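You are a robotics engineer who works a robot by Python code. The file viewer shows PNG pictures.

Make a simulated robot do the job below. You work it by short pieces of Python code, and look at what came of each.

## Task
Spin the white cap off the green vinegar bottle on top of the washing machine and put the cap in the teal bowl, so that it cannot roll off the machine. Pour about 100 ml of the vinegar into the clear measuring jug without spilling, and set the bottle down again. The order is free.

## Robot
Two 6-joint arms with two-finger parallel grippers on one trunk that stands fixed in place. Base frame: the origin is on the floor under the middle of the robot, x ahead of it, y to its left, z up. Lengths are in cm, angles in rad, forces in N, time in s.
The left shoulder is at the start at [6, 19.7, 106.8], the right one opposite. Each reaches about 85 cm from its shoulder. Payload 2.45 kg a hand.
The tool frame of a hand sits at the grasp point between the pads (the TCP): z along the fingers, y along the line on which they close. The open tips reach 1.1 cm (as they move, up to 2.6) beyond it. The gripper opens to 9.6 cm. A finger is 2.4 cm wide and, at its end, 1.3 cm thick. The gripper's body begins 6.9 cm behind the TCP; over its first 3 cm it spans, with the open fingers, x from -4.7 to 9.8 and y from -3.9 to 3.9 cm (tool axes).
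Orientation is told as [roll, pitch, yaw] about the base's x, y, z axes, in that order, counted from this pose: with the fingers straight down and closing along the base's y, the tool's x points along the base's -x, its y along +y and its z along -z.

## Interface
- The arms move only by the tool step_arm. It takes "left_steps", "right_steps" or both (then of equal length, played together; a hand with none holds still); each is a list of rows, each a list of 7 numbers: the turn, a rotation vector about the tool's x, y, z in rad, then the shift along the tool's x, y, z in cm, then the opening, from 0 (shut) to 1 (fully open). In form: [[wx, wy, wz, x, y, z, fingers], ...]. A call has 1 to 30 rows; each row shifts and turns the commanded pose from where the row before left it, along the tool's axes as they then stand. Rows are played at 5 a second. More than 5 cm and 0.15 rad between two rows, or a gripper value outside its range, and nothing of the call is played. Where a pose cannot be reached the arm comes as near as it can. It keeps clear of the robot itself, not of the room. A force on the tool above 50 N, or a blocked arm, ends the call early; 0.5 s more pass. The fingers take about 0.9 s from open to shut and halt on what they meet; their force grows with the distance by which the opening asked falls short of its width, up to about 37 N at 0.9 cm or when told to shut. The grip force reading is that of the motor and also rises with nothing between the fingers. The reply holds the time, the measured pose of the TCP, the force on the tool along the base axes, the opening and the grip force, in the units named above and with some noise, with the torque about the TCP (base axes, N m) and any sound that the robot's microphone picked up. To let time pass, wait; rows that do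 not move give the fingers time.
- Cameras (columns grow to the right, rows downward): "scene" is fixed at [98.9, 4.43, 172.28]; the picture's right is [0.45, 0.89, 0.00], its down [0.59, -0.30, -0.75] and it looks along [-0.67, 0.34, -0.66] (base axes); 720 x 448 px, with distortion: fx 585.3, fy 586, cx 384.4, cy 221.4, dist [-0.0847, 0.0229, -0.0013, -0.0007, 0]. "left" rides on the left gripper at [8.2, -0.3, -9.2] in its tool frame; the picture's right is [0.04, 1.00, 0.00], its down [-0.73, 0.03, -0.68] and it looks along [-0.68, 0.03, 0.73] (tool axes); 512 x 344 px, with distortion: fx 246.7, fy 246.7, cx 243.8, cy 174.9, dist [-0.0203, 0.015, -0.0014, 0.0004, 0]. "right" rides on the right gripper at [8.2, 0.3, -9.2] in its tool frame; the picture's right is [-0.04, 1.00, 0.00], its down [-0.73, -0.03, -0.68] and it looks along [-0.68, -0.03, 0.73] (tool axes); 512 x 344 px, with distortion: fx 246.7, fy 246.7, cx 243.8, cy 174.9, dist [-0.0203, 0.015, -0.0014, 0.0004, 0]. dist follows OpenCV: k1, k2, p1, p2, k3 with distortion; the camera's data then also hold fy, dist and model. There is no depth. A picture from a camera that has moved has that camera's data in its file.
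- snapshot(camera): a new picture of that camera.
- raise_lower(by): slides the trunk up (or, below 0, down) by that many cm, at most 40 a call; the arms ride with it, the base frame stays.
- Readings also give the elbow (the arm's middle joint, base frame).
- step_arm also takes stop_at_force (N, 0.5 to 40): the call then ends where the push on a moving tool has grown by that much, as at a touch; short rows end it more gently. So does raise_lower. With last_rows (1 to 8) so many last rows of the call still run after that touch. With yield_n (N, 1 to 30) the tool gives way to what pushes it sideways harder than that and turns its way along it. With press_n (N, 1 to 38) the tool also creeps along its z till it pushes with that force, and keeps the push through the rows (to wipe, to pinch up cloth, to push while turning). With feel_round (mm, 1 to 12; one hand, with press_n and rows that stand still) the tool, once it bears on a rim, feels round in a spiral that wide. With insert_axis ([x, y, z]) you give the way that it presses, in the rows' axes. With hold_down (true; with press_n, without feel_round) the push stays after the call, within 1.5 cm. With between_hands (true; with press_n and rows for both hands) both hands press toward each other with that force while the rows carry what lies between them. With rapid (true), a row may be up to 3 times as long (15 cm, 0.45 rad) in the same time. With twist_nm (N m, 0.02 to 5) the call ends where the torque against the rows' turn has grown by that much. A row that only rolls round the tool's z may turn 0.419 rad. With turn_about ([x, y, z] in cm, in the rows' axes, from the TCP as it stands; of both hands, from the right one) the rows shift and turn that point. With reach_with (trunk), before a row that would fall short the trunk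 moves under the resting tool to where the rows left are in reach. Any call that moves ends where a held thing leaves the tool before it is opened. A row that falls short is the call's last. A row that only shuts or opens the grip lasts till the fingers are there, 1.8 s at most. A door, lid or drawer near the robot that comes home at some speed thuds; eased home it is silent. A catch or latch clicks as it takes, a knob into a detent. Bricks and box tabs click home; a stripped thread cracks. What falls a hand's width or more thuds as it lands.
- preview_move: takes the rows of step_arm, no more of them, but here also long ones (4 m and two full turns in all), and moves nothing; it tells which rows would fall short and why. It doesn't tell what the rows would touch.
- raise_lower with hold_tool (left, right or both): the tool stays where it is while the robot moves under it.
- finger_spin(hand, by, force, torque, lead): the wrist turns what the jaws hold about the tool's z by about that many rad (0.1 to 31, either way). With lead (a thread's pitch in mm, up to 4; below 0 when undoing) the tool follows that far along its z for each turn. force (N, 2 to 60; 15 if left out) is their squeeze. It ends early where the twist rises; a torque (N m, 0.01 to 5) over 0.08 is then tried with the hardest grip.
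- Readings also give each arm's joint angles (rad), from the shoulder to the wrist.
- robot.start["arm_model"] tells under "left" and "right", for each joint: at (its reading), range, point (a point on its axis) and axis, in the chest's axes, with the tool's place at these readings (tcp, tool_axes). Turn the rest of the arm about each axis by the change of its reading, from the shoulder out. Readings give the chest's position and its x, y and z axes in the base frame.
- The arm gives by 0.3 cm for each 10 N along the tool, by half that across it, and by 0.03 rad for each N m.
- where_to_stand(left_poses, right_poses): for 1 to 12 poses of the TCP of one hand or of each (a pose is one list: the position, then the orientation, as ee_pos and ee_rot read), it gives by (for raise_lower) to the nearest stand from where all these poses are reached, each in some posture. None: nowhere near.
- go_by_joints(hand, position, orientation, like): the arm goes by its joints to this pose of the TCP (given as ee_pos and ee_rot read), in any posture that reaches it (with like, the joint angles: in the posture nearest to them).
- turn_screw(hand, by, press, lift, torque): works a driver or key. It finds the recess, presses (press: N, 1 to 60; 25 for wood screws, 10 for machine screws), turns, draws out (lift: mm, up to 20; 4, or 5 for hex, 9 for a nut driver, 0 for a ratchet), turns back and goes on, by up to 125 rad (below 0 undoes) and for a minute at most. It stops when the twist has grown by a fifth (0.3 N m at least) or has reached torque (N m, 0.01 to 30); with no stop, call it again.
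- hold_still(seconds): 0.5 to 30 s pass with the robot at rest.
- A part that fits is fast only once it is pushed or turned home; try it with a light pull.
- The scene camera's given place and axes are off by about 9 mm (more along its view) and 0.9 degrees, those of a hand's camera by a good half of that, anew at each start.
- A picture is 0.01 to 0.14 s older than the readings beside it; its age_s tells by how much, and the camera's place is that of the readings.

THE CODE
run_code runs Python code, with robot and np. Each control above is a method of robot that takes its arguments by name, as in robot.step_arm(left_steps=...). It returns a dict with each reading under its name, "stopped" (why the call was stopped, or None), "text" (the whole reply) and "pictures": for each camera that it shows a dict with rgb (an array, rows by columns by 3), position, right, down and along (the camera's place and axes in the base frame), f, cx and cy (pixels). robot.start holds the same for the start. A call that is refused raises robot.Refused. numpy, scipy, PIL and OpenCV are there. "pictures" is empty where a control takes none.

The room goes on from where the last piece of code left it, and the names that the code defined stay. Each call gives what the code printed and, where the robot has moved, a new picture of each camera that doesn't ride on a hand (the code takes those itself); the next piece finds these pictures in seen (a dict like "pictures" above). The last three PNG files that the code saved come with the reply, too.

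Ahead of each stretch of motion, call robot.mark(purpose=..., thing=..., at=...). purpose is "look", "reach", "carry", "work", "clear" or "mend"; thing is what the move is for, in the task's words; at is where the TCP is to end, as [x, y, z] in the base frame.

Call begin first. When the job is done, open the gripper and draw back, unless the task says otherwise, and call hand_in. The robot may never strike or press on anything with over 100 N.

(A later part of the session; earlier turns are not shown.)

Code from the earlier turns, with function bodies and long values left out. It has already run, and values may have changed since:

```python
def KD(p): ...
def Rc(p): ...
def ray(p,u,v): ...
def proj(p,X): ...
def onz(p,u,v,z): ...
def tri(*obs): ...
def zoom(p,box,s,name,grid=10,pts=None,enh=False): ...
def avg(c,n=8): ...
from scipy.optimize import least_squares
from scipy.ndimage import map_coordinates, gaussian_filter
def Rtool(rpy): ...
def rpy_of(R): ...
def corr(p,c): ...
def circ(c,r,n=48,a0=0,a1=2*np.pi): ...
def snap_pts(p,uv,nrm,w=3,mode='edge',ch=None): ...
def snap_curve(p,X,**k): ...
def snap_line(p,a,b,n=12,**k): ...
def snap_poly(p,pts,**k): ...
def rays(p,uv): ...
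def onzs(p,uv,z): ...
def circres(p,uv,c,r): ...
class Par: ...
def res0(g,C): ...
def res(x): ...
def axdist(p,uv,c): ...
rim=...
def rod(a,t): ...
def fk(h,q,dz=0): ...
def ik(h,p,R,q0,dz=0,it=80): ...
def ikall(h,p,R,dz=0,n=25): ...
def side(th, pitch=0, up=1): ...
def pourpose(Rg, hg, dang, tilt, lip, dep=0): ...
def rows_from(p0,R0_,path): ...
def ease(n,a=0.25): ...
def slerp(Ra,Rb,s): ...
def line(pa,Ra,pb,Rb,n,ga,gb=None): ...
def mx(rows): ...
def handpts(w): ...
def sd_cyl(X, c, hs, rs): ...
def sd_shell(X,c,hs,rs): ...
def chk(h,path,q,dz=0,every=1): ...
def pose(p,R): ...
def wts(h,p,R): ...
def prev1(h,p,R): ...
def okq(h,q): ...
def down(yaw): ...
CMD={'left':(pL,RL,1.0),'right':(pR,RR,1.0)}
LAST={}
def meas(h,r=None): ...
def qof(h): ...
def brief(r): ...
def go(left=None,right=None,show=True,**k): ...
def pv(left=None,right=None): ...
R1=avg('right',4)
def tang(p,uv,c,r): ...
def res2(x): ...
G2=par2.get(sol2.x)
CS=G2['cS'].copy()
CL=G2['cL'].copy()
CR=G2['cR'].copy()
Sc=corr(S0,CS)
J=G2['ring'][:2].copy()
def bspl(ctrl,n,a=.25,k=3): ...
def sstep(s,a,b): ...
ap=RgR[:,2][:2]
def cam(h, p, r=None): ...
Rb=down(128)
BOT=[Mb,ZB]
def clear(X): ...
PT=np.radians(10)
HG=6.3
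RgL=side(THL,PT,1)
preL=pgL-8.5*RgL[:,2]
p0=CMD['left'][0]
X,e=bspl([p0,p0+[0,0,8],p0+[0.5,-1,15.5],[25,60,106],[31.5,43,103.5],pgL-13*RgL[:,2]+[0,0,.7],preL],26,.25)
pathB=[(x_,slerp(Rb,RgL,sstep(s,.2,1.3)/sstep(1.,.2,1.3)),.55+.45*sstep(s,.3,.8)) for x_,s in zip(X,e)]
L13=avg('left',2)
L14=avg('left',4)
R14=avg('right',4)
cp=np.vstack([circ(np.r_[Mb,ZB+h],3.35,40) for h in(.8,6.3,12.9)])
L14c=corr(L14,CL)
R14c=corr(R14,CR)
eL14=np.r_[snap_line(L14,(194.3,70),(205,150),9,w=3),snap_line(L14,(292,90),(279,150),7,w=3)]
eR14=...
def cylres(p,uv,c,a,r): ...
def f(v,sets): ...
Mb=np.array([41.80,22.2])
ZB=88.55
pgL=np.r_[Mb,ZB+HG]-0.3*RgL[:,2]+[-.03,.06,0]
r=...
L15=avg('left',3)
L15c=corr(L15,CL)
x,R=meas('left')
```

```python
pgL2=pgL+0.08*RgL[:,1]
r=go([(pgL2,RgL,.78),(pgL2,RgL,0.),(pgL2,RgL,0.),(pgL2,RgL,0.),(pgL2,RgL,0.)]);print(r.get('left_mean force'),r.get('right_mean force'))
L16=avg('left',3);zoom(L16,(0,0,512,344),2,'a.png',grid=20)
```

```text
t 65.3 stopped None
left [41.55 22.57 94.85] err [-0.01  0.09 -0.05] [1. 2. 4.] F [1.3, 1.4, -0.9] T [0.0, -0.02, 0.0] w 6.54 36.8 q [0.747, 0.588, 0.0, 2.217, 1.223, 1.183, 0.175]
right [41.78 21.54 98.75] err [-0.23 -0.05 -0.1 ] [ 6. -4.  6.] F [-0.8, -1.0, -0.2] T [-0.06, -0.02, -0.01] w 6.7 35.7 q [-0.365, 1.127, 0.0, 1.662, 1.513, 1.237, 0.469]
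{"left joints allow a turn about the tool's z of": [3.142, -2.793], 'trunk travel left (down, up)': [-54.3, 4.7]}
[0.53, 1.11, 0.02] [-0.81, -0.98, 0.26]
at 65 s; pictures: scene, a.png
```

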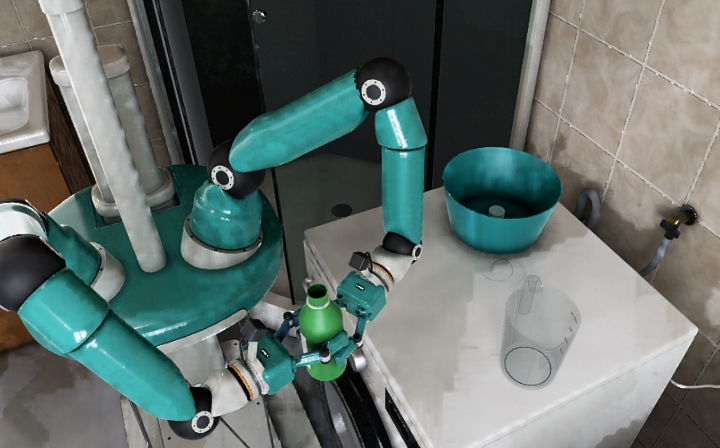

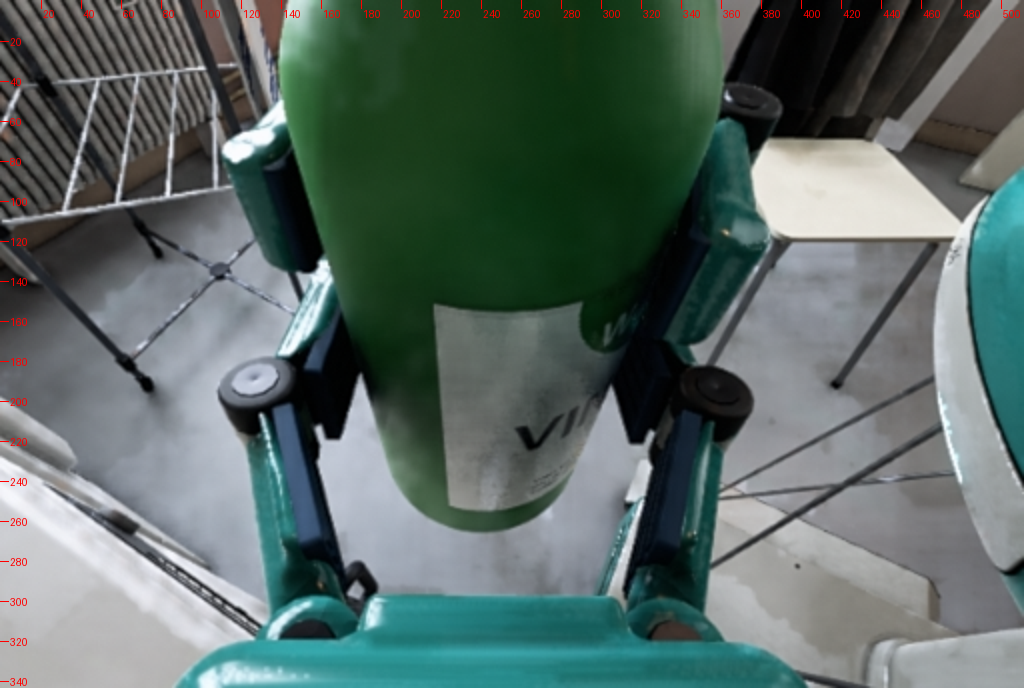

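```python
r1=corr(R1,G2['cR']+G2['nR1'])
rimR=[(366,13.5),(372,9.8),(385,7),(400,5.8),(420,5.5),(440,7.3),(455,10.5)]
f=lambda x:np.r_[circres(Sc,rim,x[:3],x[3]),circres(r1,rimR,x[:3],x[3])*.3,(x[:2]-J)/.1]
s2=least_squares(f,[55,55,99.5,5.9]);print('rim',s2.x,np.abs(s2.fun).max())
hh=np.arange(0.1,18.8,.05);rr=np.interp(hh,[0,.8,12.9,16.6,18.8],[2.7,3.27,3.27,1.4,1.4])
def vol(t,head=0):
    t=np.radians(t);zl=18.8*np.cos(t)-1.4*np.sin(t)+head
    u=np.clip((zl-hh*np.cos(t))/np.sin(t)/rr,-1,1);return (rr**2*(np.pi-np.arccos(u)+u*np.sqrt(1-u*u))).sum()*.05
print([(t,round(vol(t))) for t in(1,60,70,74,76,78,80,82,84,86,88,90)])
# bottle in the left tool frame
AX=RgL.T@np.array([0,0,1.]); BB=RgL.T@(np.r_[Mb,ZB]-pgL); BB[1]=0; print(AX,BB)
HM=18.8;RM=1.45
def Rpour(th,t):
    th=np.radians(th);return rod(np.array([-np.cos(th),-np.sin(th),0]),np.radians(t))@side(th,PT,1)
def lip_tool(): return BB+HM*AX+np.array([0,-RM,0])
print(Rpour(-35,80)@AX,Rpour(-35,80)@np.array([0,-1,0]))
def botpts():
    e1=np.array([0,1.,0]);e2=np.cross(AX,e1);h=np.r_[np.arange(0,18.8,.6),18.8];r=np.interp(h,[0,12.9,16.6,16.9,17.2,18.8],[3.36,3.36,1.6,1.85,1.55,1.55])
    return np.array([BB+a*AX+b*(np.cos(t)*e1+np.sin(t)*e2) for a,b in zip(h,r) for t in np.arange(0,6.28,.3)])
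BP=botpts()
def chk2(path,q,every=1):
    for i,(p,R,g) in enumerate(path):
        q,e=ik('left',p,R,q)
        if i%every==0 or i==len(path)-1:
            c=clear(p+handpts(6.6)@R.T);b=clear(p+BP@R.T);lip=p+R@lip_tool()
            print(i,p.round(1),'tilt',round(np.degrees(np.arccos(np.clip((R@AX)[2],-1,1)))),'lip',lip.round(1),q.round(2),round(e,2),'H',{k:round(float(v),1) for k,v in c.items() if k!='bot'},'B',{k:round(float(v),1) for k,v in b.items() if k not in('bot','bowl')})
    return q
THP=-33
dP=np.array([np.cos(np.radians(THP+90)),np.sin(np.radians(THP+90)),0])
def pourp(t,dz=0,back=0):
    R=Rpour(THP,t);lip=np.r_[J,103.9+dz]-(0.9+back)*dP;return lip-R@lip_tool(),R,0.0
CMD['right']=(CMD['right'][0],CMD['right'][1],1.0)
chk2([pourp(t) for t in(60,70,75,80,85,90)],qof('left'))
```

```text
rim [55.3  54.38 99.55  5.91] 0.9133857006934031
[(1, 507), (60, 477), (70, 430), (74, 393), (76, 367), (78, 335), (80, 299), (82, 261), (84, 222), (86, 184), (88, 147), (90, 111)]
[ 0.98  0.   -0.17] [-6.19  0.    1.46]
[0.56 0.81 0.17] [ 0.1   0.14 -0.98]
0 [48.2 44.2 98.9] tilt 60 lip [ 54.8  53.7 103.9] [0.99 0.65 1.67 1.28 1.42 1.61] 0.0 H {'mach': 8.6, 'jug': 1.6, 'bowl': 0.1, 'rh': 16.0} B {'mach': 7.9, 'jug': 0.0, 'rh': 12.8}
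1 [ 47.9  43.6 101. ] tilt 70 lip [ 54.8  53.7 103.9] [0.98 0.61 1.69 1.29 1.45 1.8 ] 0.0 H {'mach': 10.4, 'jug': 1.6, 'bowl': 0.7, 'rh': 16.5} B {'mach': 10.7, 'jug': 0.4, 'rh': 12.1}
2 [ 47.7  43.5 102.1] tilt 75 lip [ 54.8  53.7 103.9] [0.98 0.59 1.7  1.29 1.47 1.9 ] 0.0 H {'mach': 11.4, 'jug': 1.6, 'bowl': 1.3, 'rh': 16.9} B {'mach': 12.2, 'jug': 1.0, 'rh': 11.9}
3 [ 47.7  43.4 103.2] tilt 80 lip [ 54.8  53.7 103.9] [0.97 0.57 1.71 1.3  1.48 2.  ] 0.0 H {'mach': 12.4, 'jug': 1.7, 'bowl': 1.9, 'rh': 17.3} B {'mach': 13.8, 'jug': 1.5, 'rh': 12.0}
4 [ 47.7  43.4 104.3] tilt 85 lip [ 54.8  53.7 103.9] [0.97 0.56 1.71 1.31 1.5  2.1 ] 0.0 H {'mach': 13.5, 'jug': 1.8, 'bowl': 2.6, 'rh': 17.1} B {'mach': 15.4, 'jug': 2.1, 'rh': 12.2}
5 [ 47.7  43.4 105.4] tilt 90 lip [ 54.8  53.7 103.9] [0.97 0.54 1.7  1.32 1.51 2.2 ] 0.0 H {'mach': 14.7, 'jug': 1.9, 'bowl': 3.3, 'rh': 16.9} B {'mach': 17.0, 'jug': 2.6, 'rh': 12.5}
at 65 s; pictures: none, as the robot has not moved
```

```python
THP=-20
dP=np.array([np.cos(np.radians(THP+90)),np.sin(np.radians(THP+90)),0])
def pourp(t,dz=0,back=0):
    R=Rpour(THP,t);lip=np.r_[J,104.2+dz]-(0.9+back)*dP;return lip-R@lip_tool(),R,0.0
def pourz(t): return pourp(t,dz=max(0,78-t)*0.11)
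pe=pourz(66)[0];print(pe)
p0=CMD['left'][0];apv=np.r_[ap,0]
X,e=bspl([p0,p0+4*apv,p0+9*apv+[0,0,.3],[43,37,97],[48.5,41,100],pe],30,.3)
def thf(s): return -62+(THP+62)*sstep(s,.15,.85)
def tf(s): return 66*sstep(s,.3,1.25)/sstep(1.,.3,1.25)
X,e=bspl([p0,p0+4*apv,p0+9*apv+[0,0,.3],[43,37,97],[48.5,41,100],pe],44,.3)
pathP=[(x_,Rpour(thf(s),tf(s)),0.) for x_,s in zip(X,e)]
chk2(pathP,qof('left'),2);print(mx(rows_from(p0,RgL,pathP)))
chk2([pourz(t) for t in(70,75,80,85,90)],qof('left'));pv(pathP[1::2]+[pourz(t) for t in(70,75,80,85,90)])
```

```text
[ 50.55  42.45 101.78]
0 [41.6 22.5 94.9] tilt 0 lip [ 43.   22.9 107.4] [0.75 0.6  2.21 1.22 1.18 0.17] 0.0 H {'mach': 6.5, 'jug': 16.1, 'bowl': 14.4, 'rh': 1.5} B {'mach': 6.8, 'jug': 25.6, 'rh': 1.4}
2 [41.5 22.8 94.9] tilt 0 lip [ 42.9  23.1 107.4] [0.75 0.6  2.21 1.21 1.19 0.17] 0.0 H {'mach': 6.5, 'jug': 16.0, 'bowl': 14.2, 'rh': 1.7} B {'mach': 6.5, 'jug': 25.4, 'rh': 1.3}
4 [41.3 23.3 94.9] tilt 0 lip [ 42.8  23.6 107.4] [0.77 0.59 2.2  1.2  1.19 0.18] 0.0 H {'mach': 6.5, 'jug': 15.8, 'bowl': 13.7, 'rh': 1.5} B {'mach': 6.1, 'jug': 25.0, 'rh': 1.5}
6 [41.1 24.  94.9] tilt 0 lip [ 42.6  24.3 107.4] [0.78 0.59 2.19 1.18 1.2  0.2 ] 0.0 H {'mach': 6.5, 'jug': 15.5, 'bowl': 12.9, 'rh': 1.6} B {'mach': 5.6, 'jug': 24.4, 'rh': 1.5}
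8 [40.9 25.  94.9] tilt 0 lip [ 42.3  25.3 107.4] [0.81 0.59 2.17 1.15 1.22 0.21] 0.0 H {'mach': 6.5, 'jug': 15.1, 'bowl': 11.9, 'rh': 2.1} B {'mach': 4.9, 'jug': 23.7, 'rh': 1.8}
10 [40.5 26.2 95. ] tilt 0 lip [ 42.   26.6 107.4] [0.84 0.59 2.14 1.12 1.24 0.24] 0.0 H {'mach': 6.5, 'jug': 14.7, 'bowl': 10.7, 'rh': 2.1} B {'mach': 4.2, 'jug': 22.7, 'rh': 2.5}
12 [40.2 27.7 95. ] tilt 0 lip [ 41.7  28.1 107.5] [0.87 0.58 2.12 1.09 1.27 0.25] 0.0 H {'mach': 6.6, 'jug': 14.7, 'bowl': 9.2, 'rh': 2.9} B {'mach': 3.7, 'jug': 21.5, 'rh': 3.5}
14 [40.  29.4 95.2] tilt 0 lip [ 41.4  29.8 107.7] [0.91 0.57 2.11 1.1  1.28 0.26] 0.0 H {'mach': 6.8, 'jug': 15.0, 'bowl': 7.5, 'rh': 4.1} B {'mach': 3.9, 'jug': 20.1, 'rh': 4.6}
16 [40.1 31.  95.4] tilt 0 lip [ 41.6  31.6 107.9] [0.95 0.55 2.12 1.13 1.28 0.26] 0.0 H {'mach': 7.0, 'jug': 15.4, 'bowl': 6.1, 'rh': 5.5} B {'mach': 4.1, 'jug': 18.7, 'rh': 5.7}
18 [40.5 32.6 95.8] tilt 3 lip [ 42.3  33.6 108.2] [0.98 0.54 2.13 1.19 1.28 0.29] 0.0 H {'mach': 7.2, 'jug': 14.3, 'bowl': 5.1, 'rh': 6.9} B {'mach': 4.3, 'jug': 16.9, 'rh': 6.7}
20 [41.3 34.1 96.2] tilt 7 lip [ 43.5  35.9 108.4] [0.99 0.52 2.14 1.26 1.27 0.35] 0.0 H {'mach': 7.3, 'jug': 12.7, 'bowl': 4.6, 'rh': 8.4} B {'mach': 4.5, 'jug': 14.9, 'rh': 7.7}
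22 [42.2 35.4 96.7] tilt 12 lip [ 45.   38.3 108.6] [1.   0.5  2.15 1.34 1.25 0.44] 0.0 H {'mach': 7.5, 'jug': 11.3, 'bowl': 4.7, 'rh': 8.4} B {'mach': 4.8, 'jug': 12.8, 'rh': 8.5}
24 [43.3 36.6 97.2] tilt 19 lip [ 46.4  40.9 108.6] [0.99 0.49 2.16 1.43 1.24 0.55] 0.0 H {'mach': 7.7, 'jug': 10.0, 'bowl': 4.7, 'rh': 8.6} B {'mach': 5.1, 'jug': 10.7, 'rh': 9.2}
26 [44.4 37.7 97.8] tilt 26 lip [ 47.8  43.5 108.4] [0.98 0.48 2.16 1.5  1.23 0.68] 0.0 H {'mach': 8.0, 'jug': 8.8, 'bowl': 4.7, 'rh': 9.0} B {'mach': 5.6, 'jug': 8.5, 'rh': 9.3}
28 [45.6 38.7 98.4] tilt 34 lip [ 49.2  46.  108. ] [0.97 0.48 2.14 1.56 1.22 0.83] 0.0 H {'mach': 8.4, 'jug': 7.8, 'bowl': 4.8, 'rh': 9.6} B {'mach': 6.3, 'jug': 6.6, 'rh': 8.9}
30 [46.8 39.7 99.1] tilt 42 lip [ 50.5  48.3 107.4] [0.95 0.48 2.11 1.59 1.22 1.  ] 0.0 H {'mach': 9.0, 'jug': 6.7, 'bowl': 4.8, 'rh': 10.6} B {'mach': 7.2, 'jug': 4.8, 'rh': 8.8}
32 [47.9 40.5 99.8] tilt 49 lip [ 51.8  50.1 106.8] [0.94 0.49 2.06 1.59 1.23 1.17] 0.0 H {'mach': 9.6, 'jug': 5.3, 'bowl': 4.5, 'rh': 11.9} B {'mach': 8.1, 'jug': 3.3, 'rh': 9.2}
34 [ 48.8  41.2 100.4] tilt 55 lip [ 52.9  51.4 106.3] [0.93 0.5  2.   1.58 1.24 1.32] 0.0 H {'mach': 10.2, 'jug': 4.3, 'bowl': 4.3, 'rh': 13.1} B {'mach': 9.1, 'jug': 2.3, 'rh': 9.8}
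36 [ 49.5  41.7 100.9] tilt 60 lip [ 53.8  52.4 106. ] [0.92 0.51 1.96 1.57 1.25 1.43] 0.0 H {'mach': 10.6, 'jug': 3.7, 'bowl': 4.3, 'rh': 14.1} B {'mach': 9.8, 'jug': 1.8, 'rh': 10.3}
38 [ 50.   42.1 101.3] tilt 63 lip [ 54.4  53.  105.7] [0.92 0.51 1.93 1.56 1.26 1.51] 0.0 H {'mach': 10.9, 'jug': 3.3, 'bowl': 4.3, 'rh': 14.9} B {'mach': 10.5, 'jug': 1.6, 'rh': 10.7}
40 [ 50.4  42.3 101.6] tilt 65 lip [ 54.8  53.4 105.6] [0.91 0.52 1.91 1.56 1.26 1.56] 0.0 H {'mach': 11.1, 'jug': 2.9, 'bowl': 4.3, 'rh': 15.5} B {'mach': 10.9, 'jug': 1.5, 'rh': 11.1}
42 [ 50.5  42.4 101.8] tilt 66 lip [ 55.   53.5 105.5] [0.91 0.52 1.91 1.56 1.26 1.58] 0.0 H {'mach': 11.3, 'jug': 2.7, 'bowl': 4.3, 'rh': 15.8} B {'mach': 11.1, 'jug': 1.5, 'rh': 11.3}
43 [ 50.6  42.5 101.8] tilt 66 lip [ 55.   53.6 105.5] [0.91 0.52 1.9  1.56 1.26 1.59] 0.0 H {'mach': 11.3, 'jug': 2.7, 'bowl': 4.3, 'rh': 15.8} B {'mach': 11.2, 'jug': 1.5, 'rh': 11.3}
(np.float64(0.078), np.float64(0.84))
0 [ 50.5  42.2 102.2] tilt 70 lip [ 55.   53.6 105.1] [0.91 0.51 1.91 1.56 1.28 1.66] 0.0 H {'mach': 11.6, 'jug': 2.8, 'bowl': 4.6, 'rh': 16.0} B {'mach': 11.9, 'jug': 1.5, 'rh': 11.3}
1 [ 50.4  42.  102.7] tilt 75 lip [ 55.   53.6 104.5] [0.91 0.51 1.92 1.57 1.29 1.74] 0.0 H {'mach': 12.0, 'jug': 2.3, 'bowl': 4.9, 'rh': 16.3} B {'mach': 12.9, 'jug': 1.6, 'rh': 11.4}
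2 [ 50.4  41.9 103.5] tilt 80 lip [ 55.   53.6 104.2] [0.91 0.5  1.92 1.57 1.3  1.84] 0.0 H {'mach': 12.7, 'jug': 2.0, 'bowl': 5.3, 'rh': 16.7} B {'mach': 14.1, 'jug': 1.8, 'rh': 11.5}
3 [ 50.4  41.9 104.6] tilt 85 lip [ 55.   53.6 104.2] [0.9  0.48 1.92 1.57 1.31 1.94] 0.0 H {'mach': 13.8, 'jug': 2.1, 'bowl': 5.7, 'rh': 16.4} B {'mach': 15.7, 'jug': 2.4, 'rh': 11.5}
4 [ 50.4  42.  105.6] tilt 90 lip [ 55.   53.6 104.2] [0.9  0.46 1.92 1.58 1.33 2.04] 0.0 H {'mach': 15.0, 'jug': 2.2, 'bowl': 6.1, 'rh': 16.2} B {'mach': 17.3, 'jug': 2.9, 'rh': 11.6}
[(np.float64(0.156), np.float64(1.69))] every row is in reach
at 65 s; pictures: scene
```

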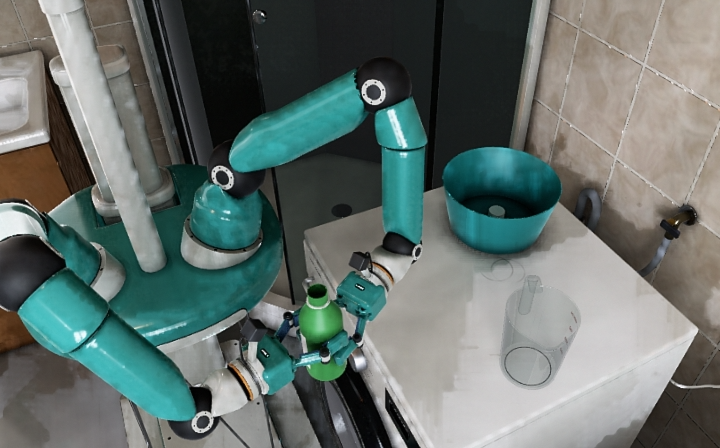

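```python
pr,Rr,_=CMD['right']
robot.mark(purpose='clear',thing='vinegar bottle',at=list(map(float,pr)))
r=go(right=[(pr,Rr,1.0)]*5);print(r.get('left_mean force'),r.get('right_mean force'))
L17=avg('left',3);R17=avg('right',3)
a=np.hstack([L16['rgb'][:,100:400],L17['rgb'][:,100:400]]);zoom(a,(0,0,600,344),2,'a.png',grid=20)
zoom(R17,(0,0,512,344),2,'b.png',grid=20)
```

```text
t 66.9 stopped None
left [41.54 22.54 94.8 ] err [-0.02  0.06 -0.1 ] [1. 2. 2.] F [0.1, 0.3, -0.9] T [0.03, 0.03, 0.02] w 6.54 36.3 q [0.747, 0.59, 0.0, 2.217, 1.223, 1.182, 0.173]
right [41.92 21.54 98.83] err [-0.09 -0.05 -0.02] [ 5. -3.  1.] F [0.1, -0.1, 0.6] T [0.03, 0.0, 0.02] w 9.58 0.1 q [-0.365, 1.126, 0.0, 1.66, 1.511, 1.237, 0.475]
{"right joints allow a turn about the tool's z of": [2.443, -3.491], 'trunk travel left (down, up)': [-54.3, 4.7]}
[0.16, 0.23, -0.27] [-0.21, -0.4, -0.79]
at 67 s; pictures: scene, a.png, b.png
```

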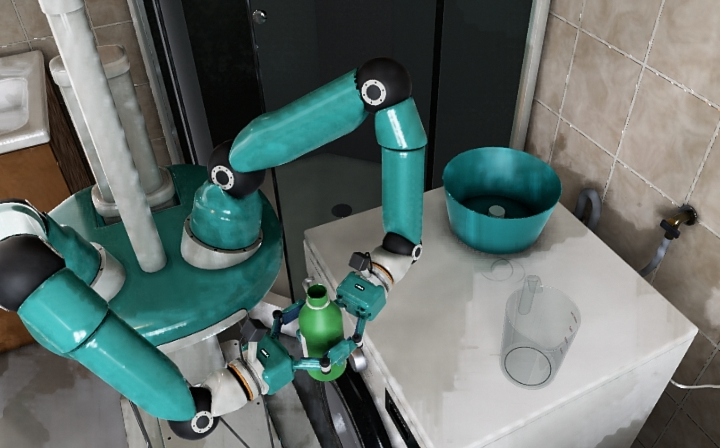

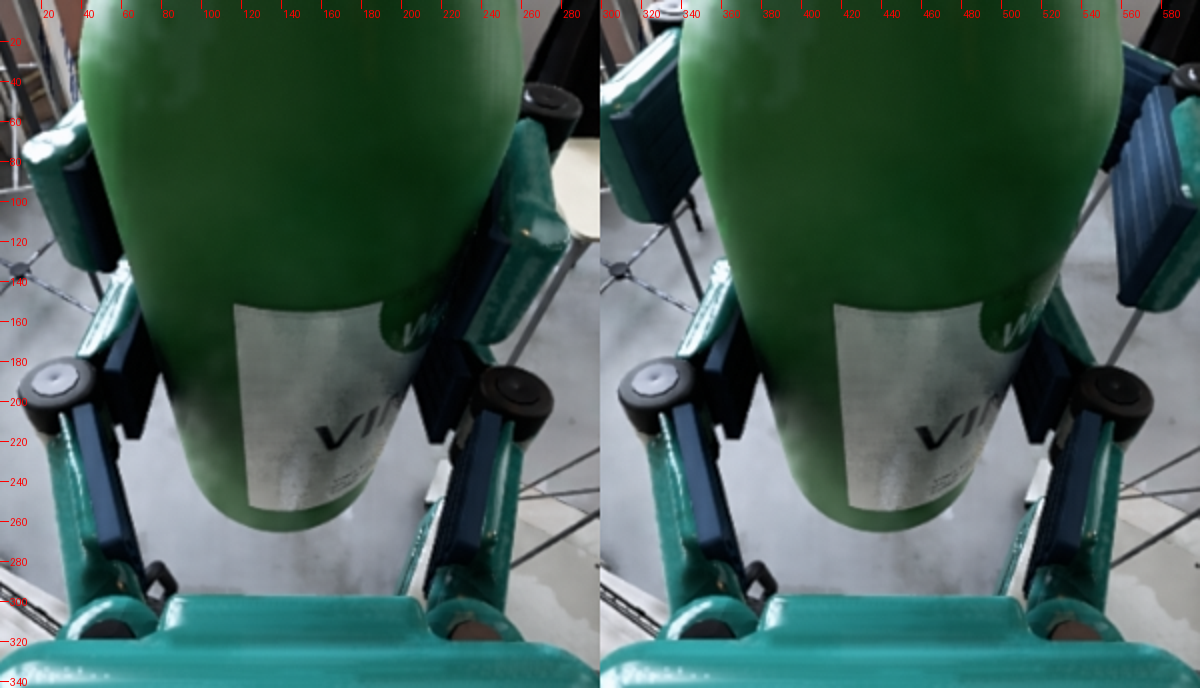

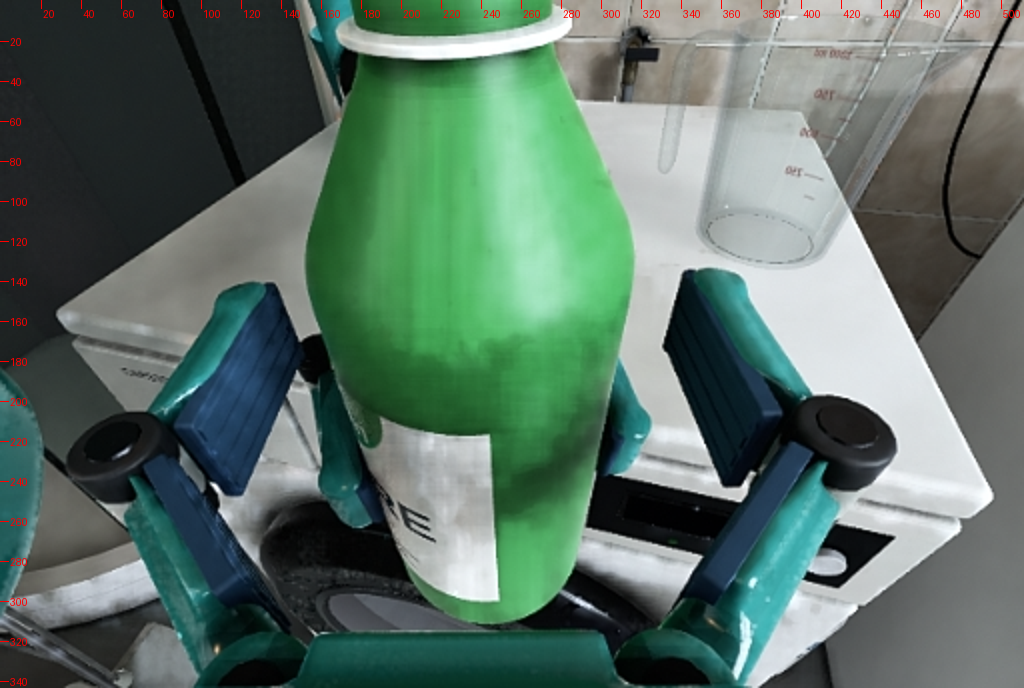

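```python
CMD['left']=(CMD['left'][0],RgL,0.0)
T0=60
pe=pourz(T0)[0];p0=CMD['left'][0]
def tf(s): return T0*sstep(s,.33,1.3)/sstep(1.,.33,1.3)
X,e=bspl([p0,p0+4*apv,p0+9*apv+[0,0,.4],[43,37,97.3],[48.7,41.2,100],pe],30,.3)
pathP=[(x_,Rpour(thf(s),tf(s)),0.) for x_,s in zip(X,e)]
chk2(pathP,qof('left'),3);pv(pathP)
robot.mark(purpose='carry',thing='vinegar bottle',at=list(map(float,pe)))
r=go(pathP)
r=robot.hold_still(seconds=1.5);LAST['r']=r;brief(r);print(r.get('left_mean force'),r.get('right_mean force'))
L18=avg('left',3);R18=avg('right',12);S18=avg('scene',12)
zoom(R18,(200,0,512,180),5,'a.png',grid=20);zoom(S18,(420,220,620,410),6,'b.png');zoom(L18,(0,0,512,344),2,'c.png',grid=20)
```

```text
0 [41.5 22.5 94.9] tilt 0 lip [ 43.   22.9 107.4] [0.75 0.6  2.21 1.22 1.18 0.17] 0.0 H {'mach': 6.5, 'jug': 16.1, 'bowl': 14.4, 'rh': 1.6} B {'mach': 6.7, 'jug': 25.6, 'rh': 1.3}
3 [41.3 23.5 94.9] tilt 0 lip [ 42.7  23.9 107.4] [0.77 0.59 2.2  1.19 1.2  0.19] 0.0 H {'mach': 6.5, 'jug': 15.7, 'bowl': 13.4, 'rh': 1.5} B {'mach': 5.9, 'jug': 24.8, 'rh': 1.4}
6 [40.7 25.7 95. ] tilt 0 lip [ 42.1  26.1 107.4] [0.83 0.59 2.15 1.13 1.23 0.23] 0.0 H {'mach': 6.5, 'jug': 14.9, 'bowl': 11.2, 'rh': 2.0} B {'mach': 4.4, 'jug': 23.1, 'rh': 2.2}
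9 [40.  29.1 95.2] tilt 0 lip [ 41.5  29.5 107.7] [0.9  0.57 2.12 1.1  1.28 0.26] 0.0 H {'mach': 6.8, 'jug': 14.9, 'bowl': 7.8, 'rh': 3.9} B {'mach': 3.9, 'jug': 20.4, 'rh': 4.5}
12 [40.6 32.7 95.9] tilt 1 lip [ 42.1  33.5 108.4] [0.98 0.53 2.13 1.2  1.28 0.27] 0.0 H {'mach': 7.4, 'jug': 14.2, 'bowl': 5.0, 'rh': 6.9} B {'mach': 4.5, 'jug': 17.0, 'rh': 6.7}
15 [42.5 35.7 97. ] tilt 10 lip [ 44.9  38.3 109. ] [0.99 0.49 2.16 1.37 1.24 0.4 ] 0.0 H {'mach': 7.9, 'jug': 11.0, 'bowl': 4.8, 'rh': 8.4} B {'mach': 5.2, 'jug': 12.7, 'rh': 8.7}
18 [44.9 38.1 98.2] tilt 24 lip [ 48.   43.8 109. ] [0.97 0.47 2.17 1.54 1.21 0.65] 0.0 H {'mach': 8.5, 'jug': 8.2, 'bowl': 5.2, 'rh': 9.3} B {'mach': 6.0, 'jug': 8.2, 'rh': 9.5}
21 [47.6 40.3 99.5] tilt 41 lip [ 51.1  48.9 108. ] [0.94 0.48 2.08 1.61 1.21 1.  ] 0.0 H {'mach': 9.4, 'jug': 5.7, 'bowl': 4.8, 'rh': 11.3} B {'mach': 7.5, 'jug': 4.2, 'rh': 9.4}
24 [ 49.5  41.9 100.5] tilt 53 lip [ 53.5  51.9 106.9] [0.92 0.51 1.97 1.57 1.23 1.31] 0.0 H {'mach': 10.3, 'jug': 3.8, 'bowl': 4.1, 'rh': 13.8} B {'mach': 9.0, 'jug': 2.1, 'rh': 10.6}
27 [ 50.5  42.7 101.1] tilt 59 lip [ 54.8  53.3 106.3] [0.92 0.53 1.9  1.56 1.25 1.46] 0.0 H {'mach': 10.8, 'jug': 2.7, 'bowl': 4.0, 'rh': 15.3} B {'mach': 10.0, 'jug': 1.4, 'rh': 11.4}
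29 [ 50.7  42.9 101.2] tilt 60 lip [ 55.   53.6 106.2] [0.92 0.53 1.89 1.56 1.25 1.49] 0.0 H {'mach': 10.9, 'jug': 2.5, 'bowl': 4.0, 'rh': 15.6} B {'mach': 10.2, 'jug': 1.3, 'rh': 11.6}
[(np.float64(0.107), np.float64(1.24))] every row is in reach
t 73.4 stopped None
left [ 50.63  42.75 101.15] err [-0.08 -0.13 -0.06] [ 5. -1.  2.] F [0.9, 0.0, -3.1] T [0.03, 0.03, 0.01] w 6.54 35.9 q [0.915, 0.522, 0.0, 1.895, 1.562, 1.244, 1.484]
right [41.93 21.54 98.83] err [-0.08 -0.05 -0.02] [ 4. -2.  3.] F [-0.1, 1.0, 0.1] T [0.0, 0.01, -0.03] w 9.58 0.2 q [-0.365, 1.126, 0.0, 1.66, 1.511, 1.237, 0.475]
{"left joints allow a turn about the tool's z of": [4.363, -1.396], 'trunk travel left (down, up)': [-54.3, 4.7]}
t 74.9 stopped None
left [ 50.63  42.74 101.15] err [-0.08 -0.14 -0.06] [ 5. -1.  2.] F [0.2, -0.4, -3.2] T [0.04, 0.04, 0.0] w 6.54 36.3 q [0.915, 0.522, 0.0, 1.895, 1.562, 1.244, 1.482]
right [41.93 21.55 98.83] err [-0.08 -0.04 -0.02] [ 5. -3.  3.] F [0.0, 0.6, -0.1] T [0.0, -0.01, -0.04] w 9.58 0.0 q [-0.365, 1.126, 0.0, 1.66, 1.511, 1.237, 0.475]
{'trunk travel left (down, up)': [-54.3, 4.7]}
[0.02, -0.06, -3.26] [-0.12, 0.02, 0.04]
at 75 s; pictures: scene, a.png, b.png, c.png
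```

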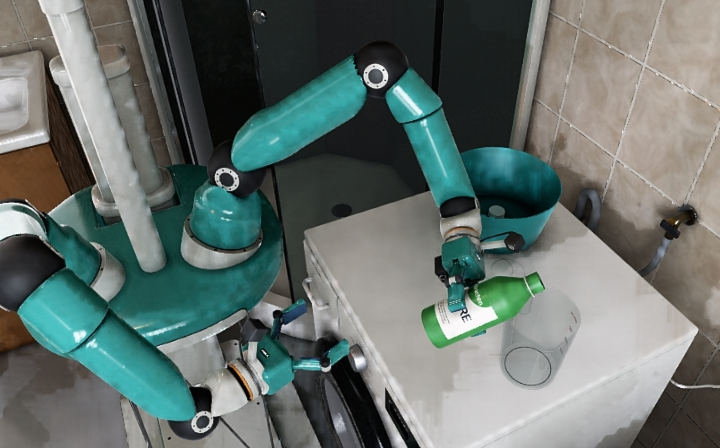

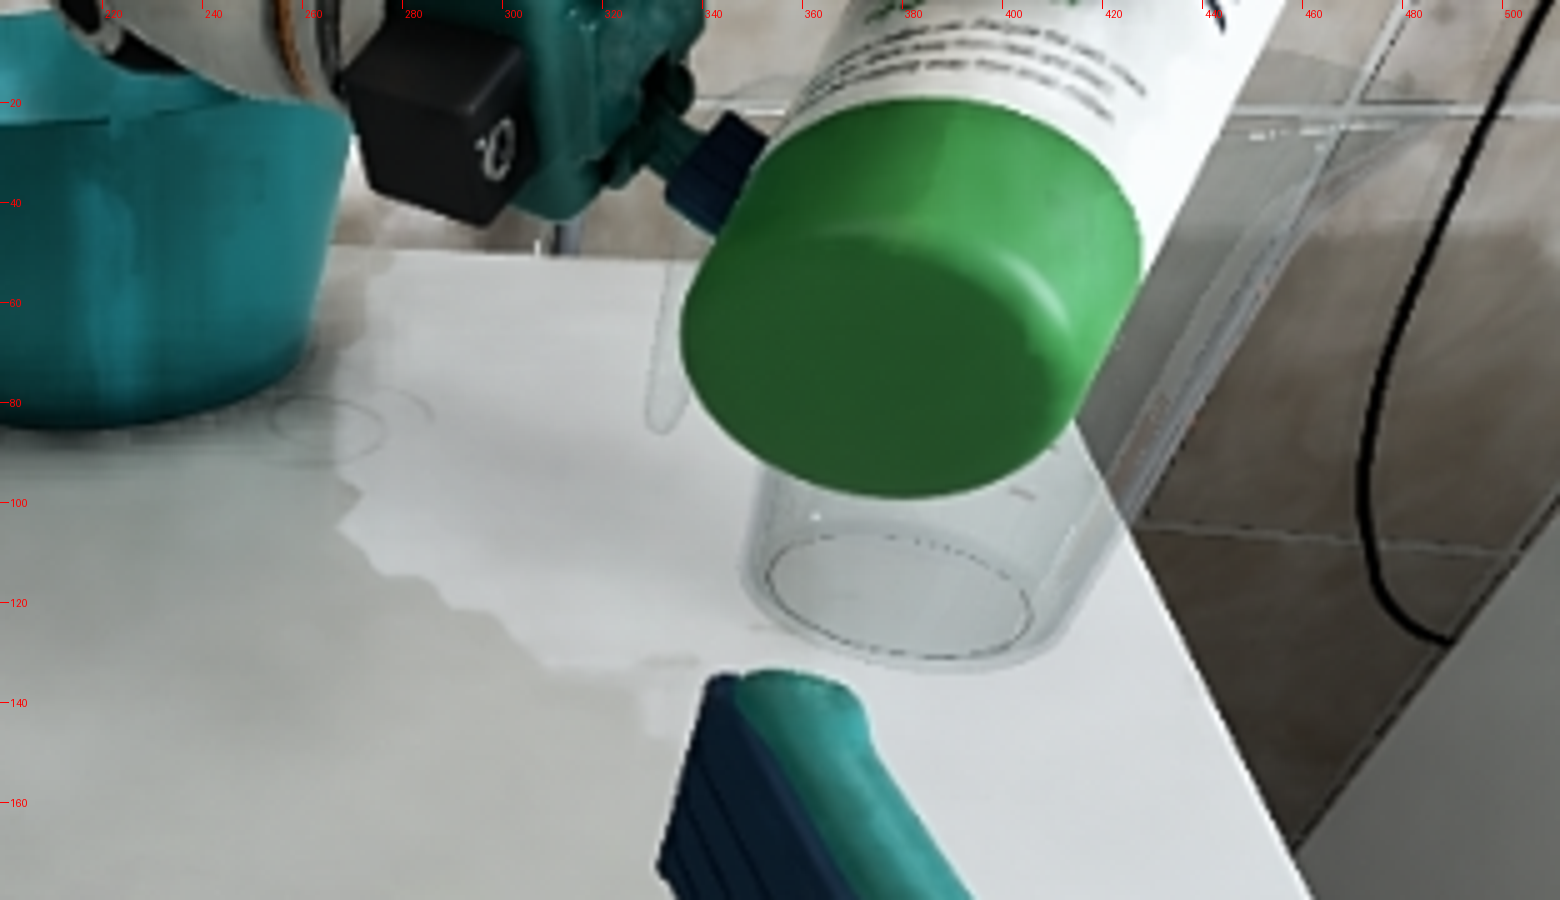

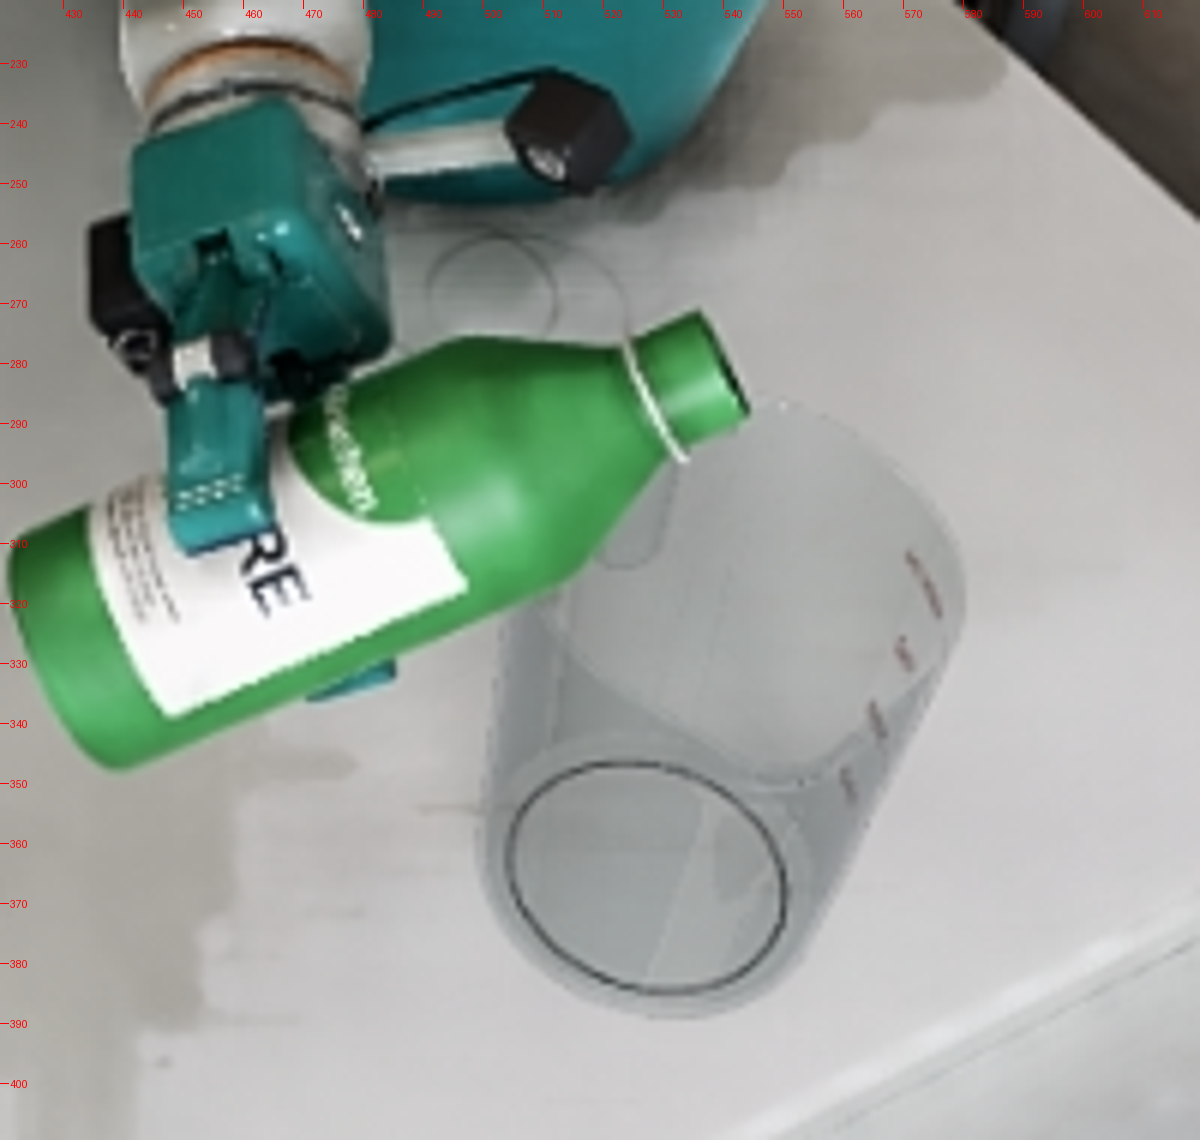

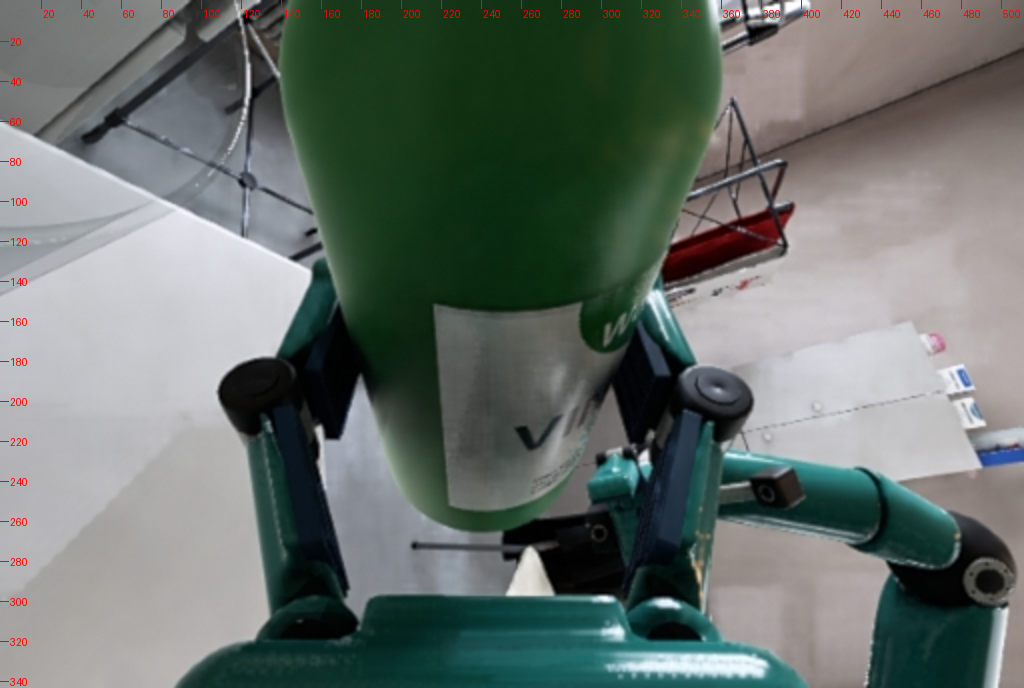

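```python
x,R=meas('left');e1=np.array([0,1.,0]);e2=np.cross(AX,e1)
def ring(h,r,n=24): return np.array([x+R@(BB+h*AX+r*(np.cos(t)*e1+np.sin(t)*e2)) for t in np.linspace(0,2*np.pi,n,endpoint=False)])
pts=np.vstack([ring(18.8,1.5),ring(12.9,3.35),ring(.6,3.3),circ(np.r_[J,99.55],5.91)])
zoom(S18,(410,220,620,410),6,'a.png',pts=proj(corr(S18,CS),pts))
zoom(R18,(300,0,512,150),6,'b.png',pts=proj(corr(R18,CR),pts))
print(x+R@lip_tool())
```

```text
[ 54.88  53.41 106.18]
at 75 s; pictures: a.png, b.png
```

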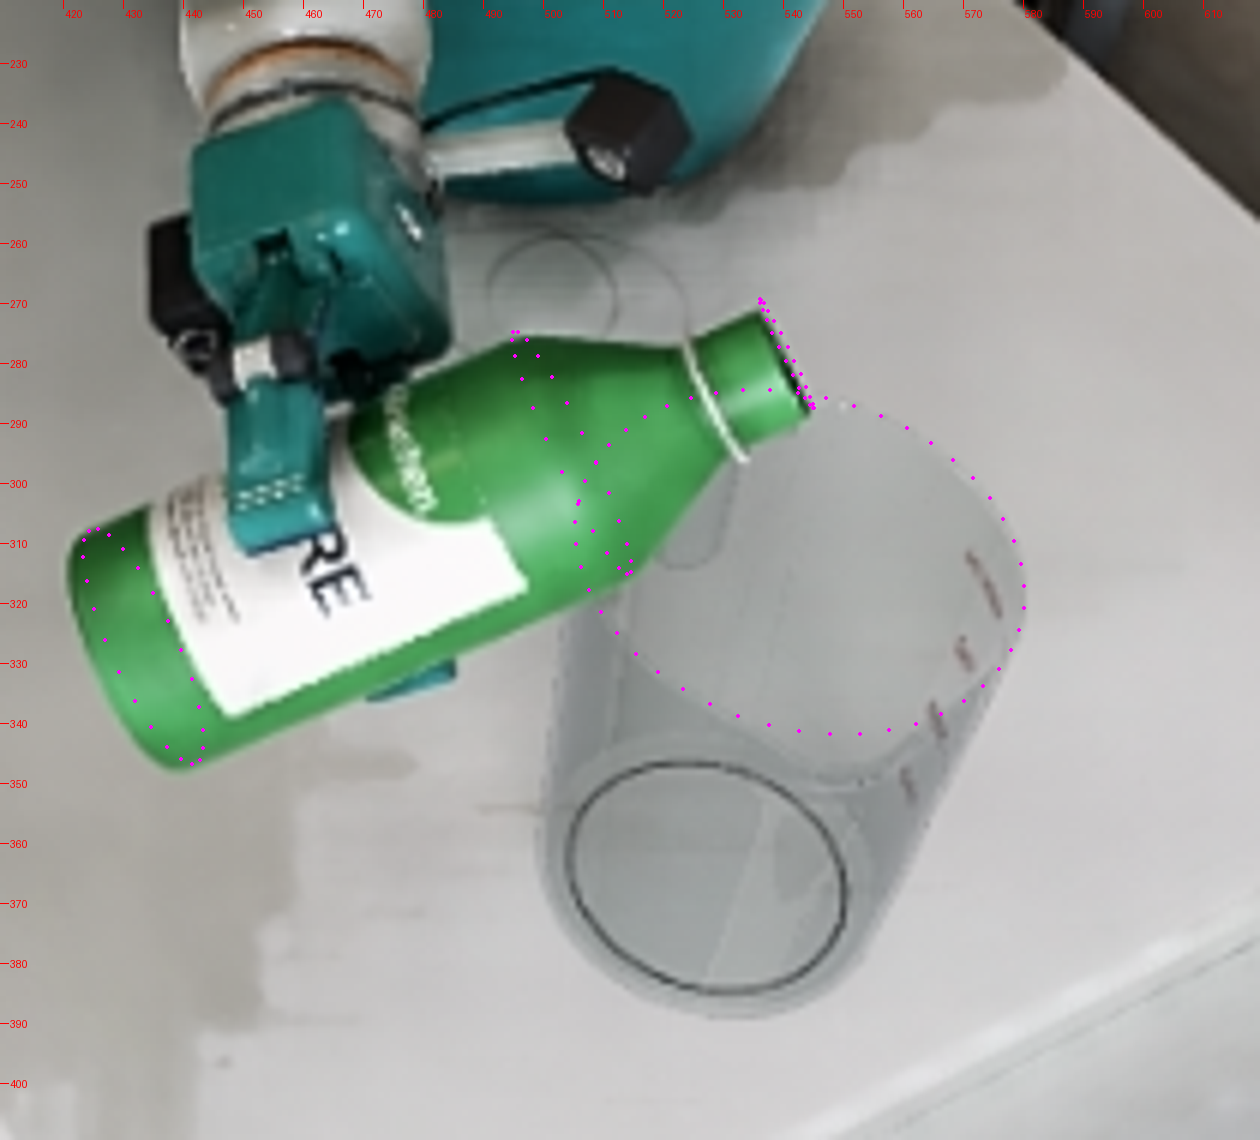

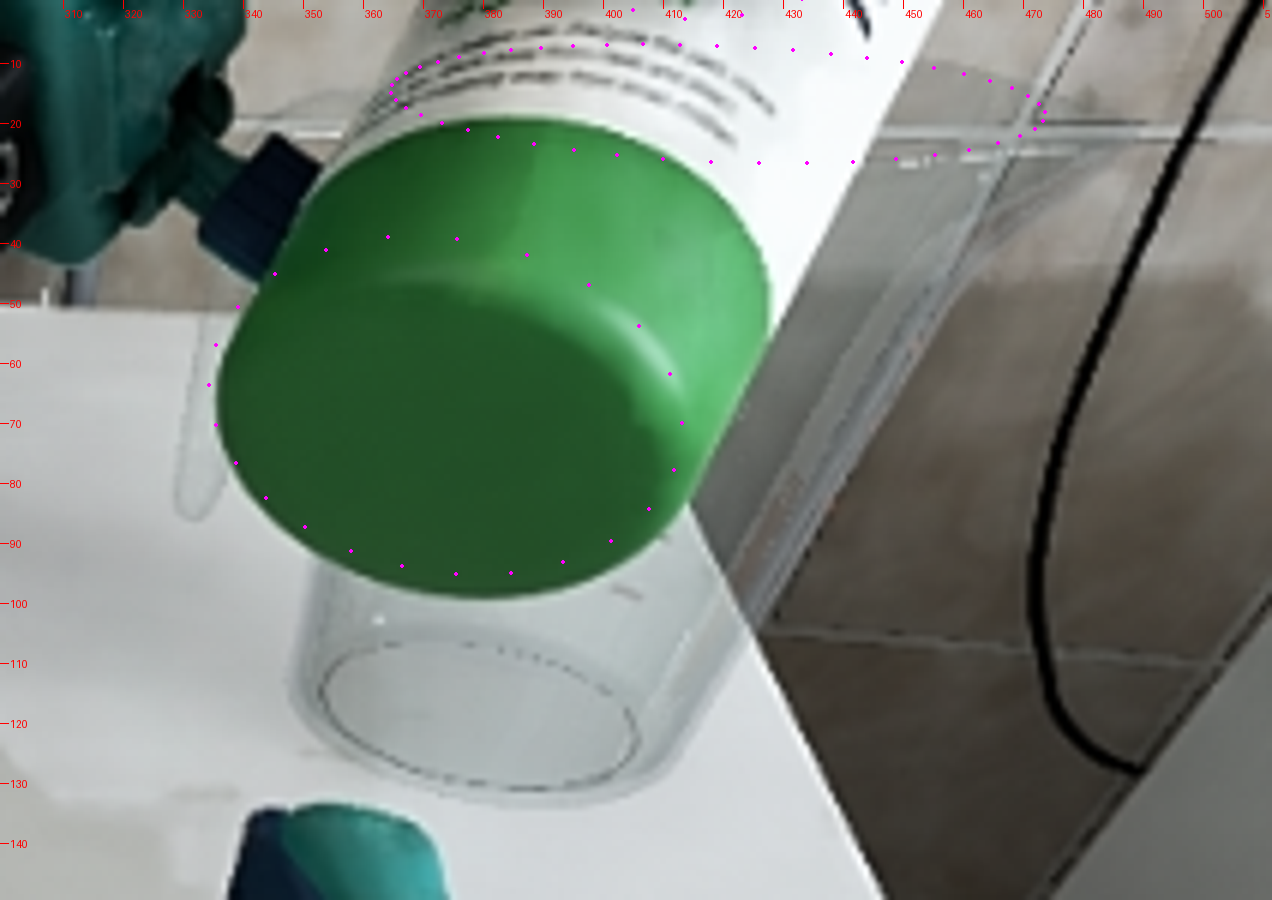

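```python
def pourz(t): return pourp(t,dz=0.25*min(1,max(0,(t-60)/6))+max(0,78-t)*0.11)
TILT=[60.];LOG=[]
def tilt_to(t,n,still=0):
    t0=TILT[0];pa=[pourz(t0+(t-t0)*(i+1)/n) for i in range(n)]+[pourz(t)]*still
    r=go(pa,show=False);TILT[0]=t
    x,R=meas('left');tm=np.degrees(np.arccos((R@AX)[2]))
    return r,tm
def blur(a): return gaussian_filter(a.astype(float),(1.2,1.2,0))
def metric(p,ref,box):
    a=blur(p['rgb'][box[1]:box[3],box[0]:box[2]]);b=blur(ref['rgb'][box[1]:box[3],box[0]:box[2]])
    d=a/a.mean()-b/b.mean();return round(float(d.std()*100),2),round(float(np.abs(d).max()*100),1),(a.mean((0,1))/b.mean((0,1))).round(3)
boxR=(352,106,408,134);boxS=(508,325,555,386)
robot.mark(purpose='work',thing='vinegar',at=list(map(float,pourz(84)[0])))
for t,n in((65,4),(69,4),(72,3),(75,3),(77,3)):
    r,tm=tilt_to(t,n)
    Rn=robot.snapshot(camera='right')['pictures']['right'];Sn=robot.snapshot(camera='scene')['pictures']['scene']
    mR,mS=metric(Rn,R18,boxR),metric(Sn,S18,boxS)
    print(r['time_s'],t,round(tm,2),r['left_wrist_force'],r['stopped'],mR,mS,[k for k in r if 'sound' in k or 'hear' in k])
    if r['stopped'] or mR[0]>1.6 or mS[0]>1.6 or any('sound' in k for k in r): break
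R19=avg('right',6);S19=avg('scene',6)
zoom(R19,(320,0,490,150),7,'a.png',grid=10);zoom(S19,(470,250,600,400),7,'b.png')
```

```text
76.0 65 64.77 [0.0, -0.2, -2.5] None (0.31, 3.0, array([1.04, 1.04, 1.04])) (0.32, 1.5, array([1., 1., 1.])) []
77.0 69 68.85 [-0.3, 0.0, -2.9] None (0.5, 2.4, array([1.04, 1.04, 1.04])) (0.38, 1.6, array([1., 1., 1.])) []
78.0 72 71.64 [0.3, 0.1, -3.9] None (0.62, 3.8, array([1.01, 1.01, 1.01])) (0.46, 1.9, array([1., 1., 1.])) []
79.0 75 74.93 [-0.7, -0.5, -3.3] None (0.67, 3.0, array([1.04, 1.04, 1.04])) (0.5, 1.8, array([1., 1., 1.])) []
80.3 77 77.04 [-0.1, 0.9, -3.1] None (0.59, 2.1, array([1.1, 1.1, 1.1])) (0.57, 2.2, array([1., 1., 1.])) []
at 81 s; pictures: scene, a.png, b.png
```

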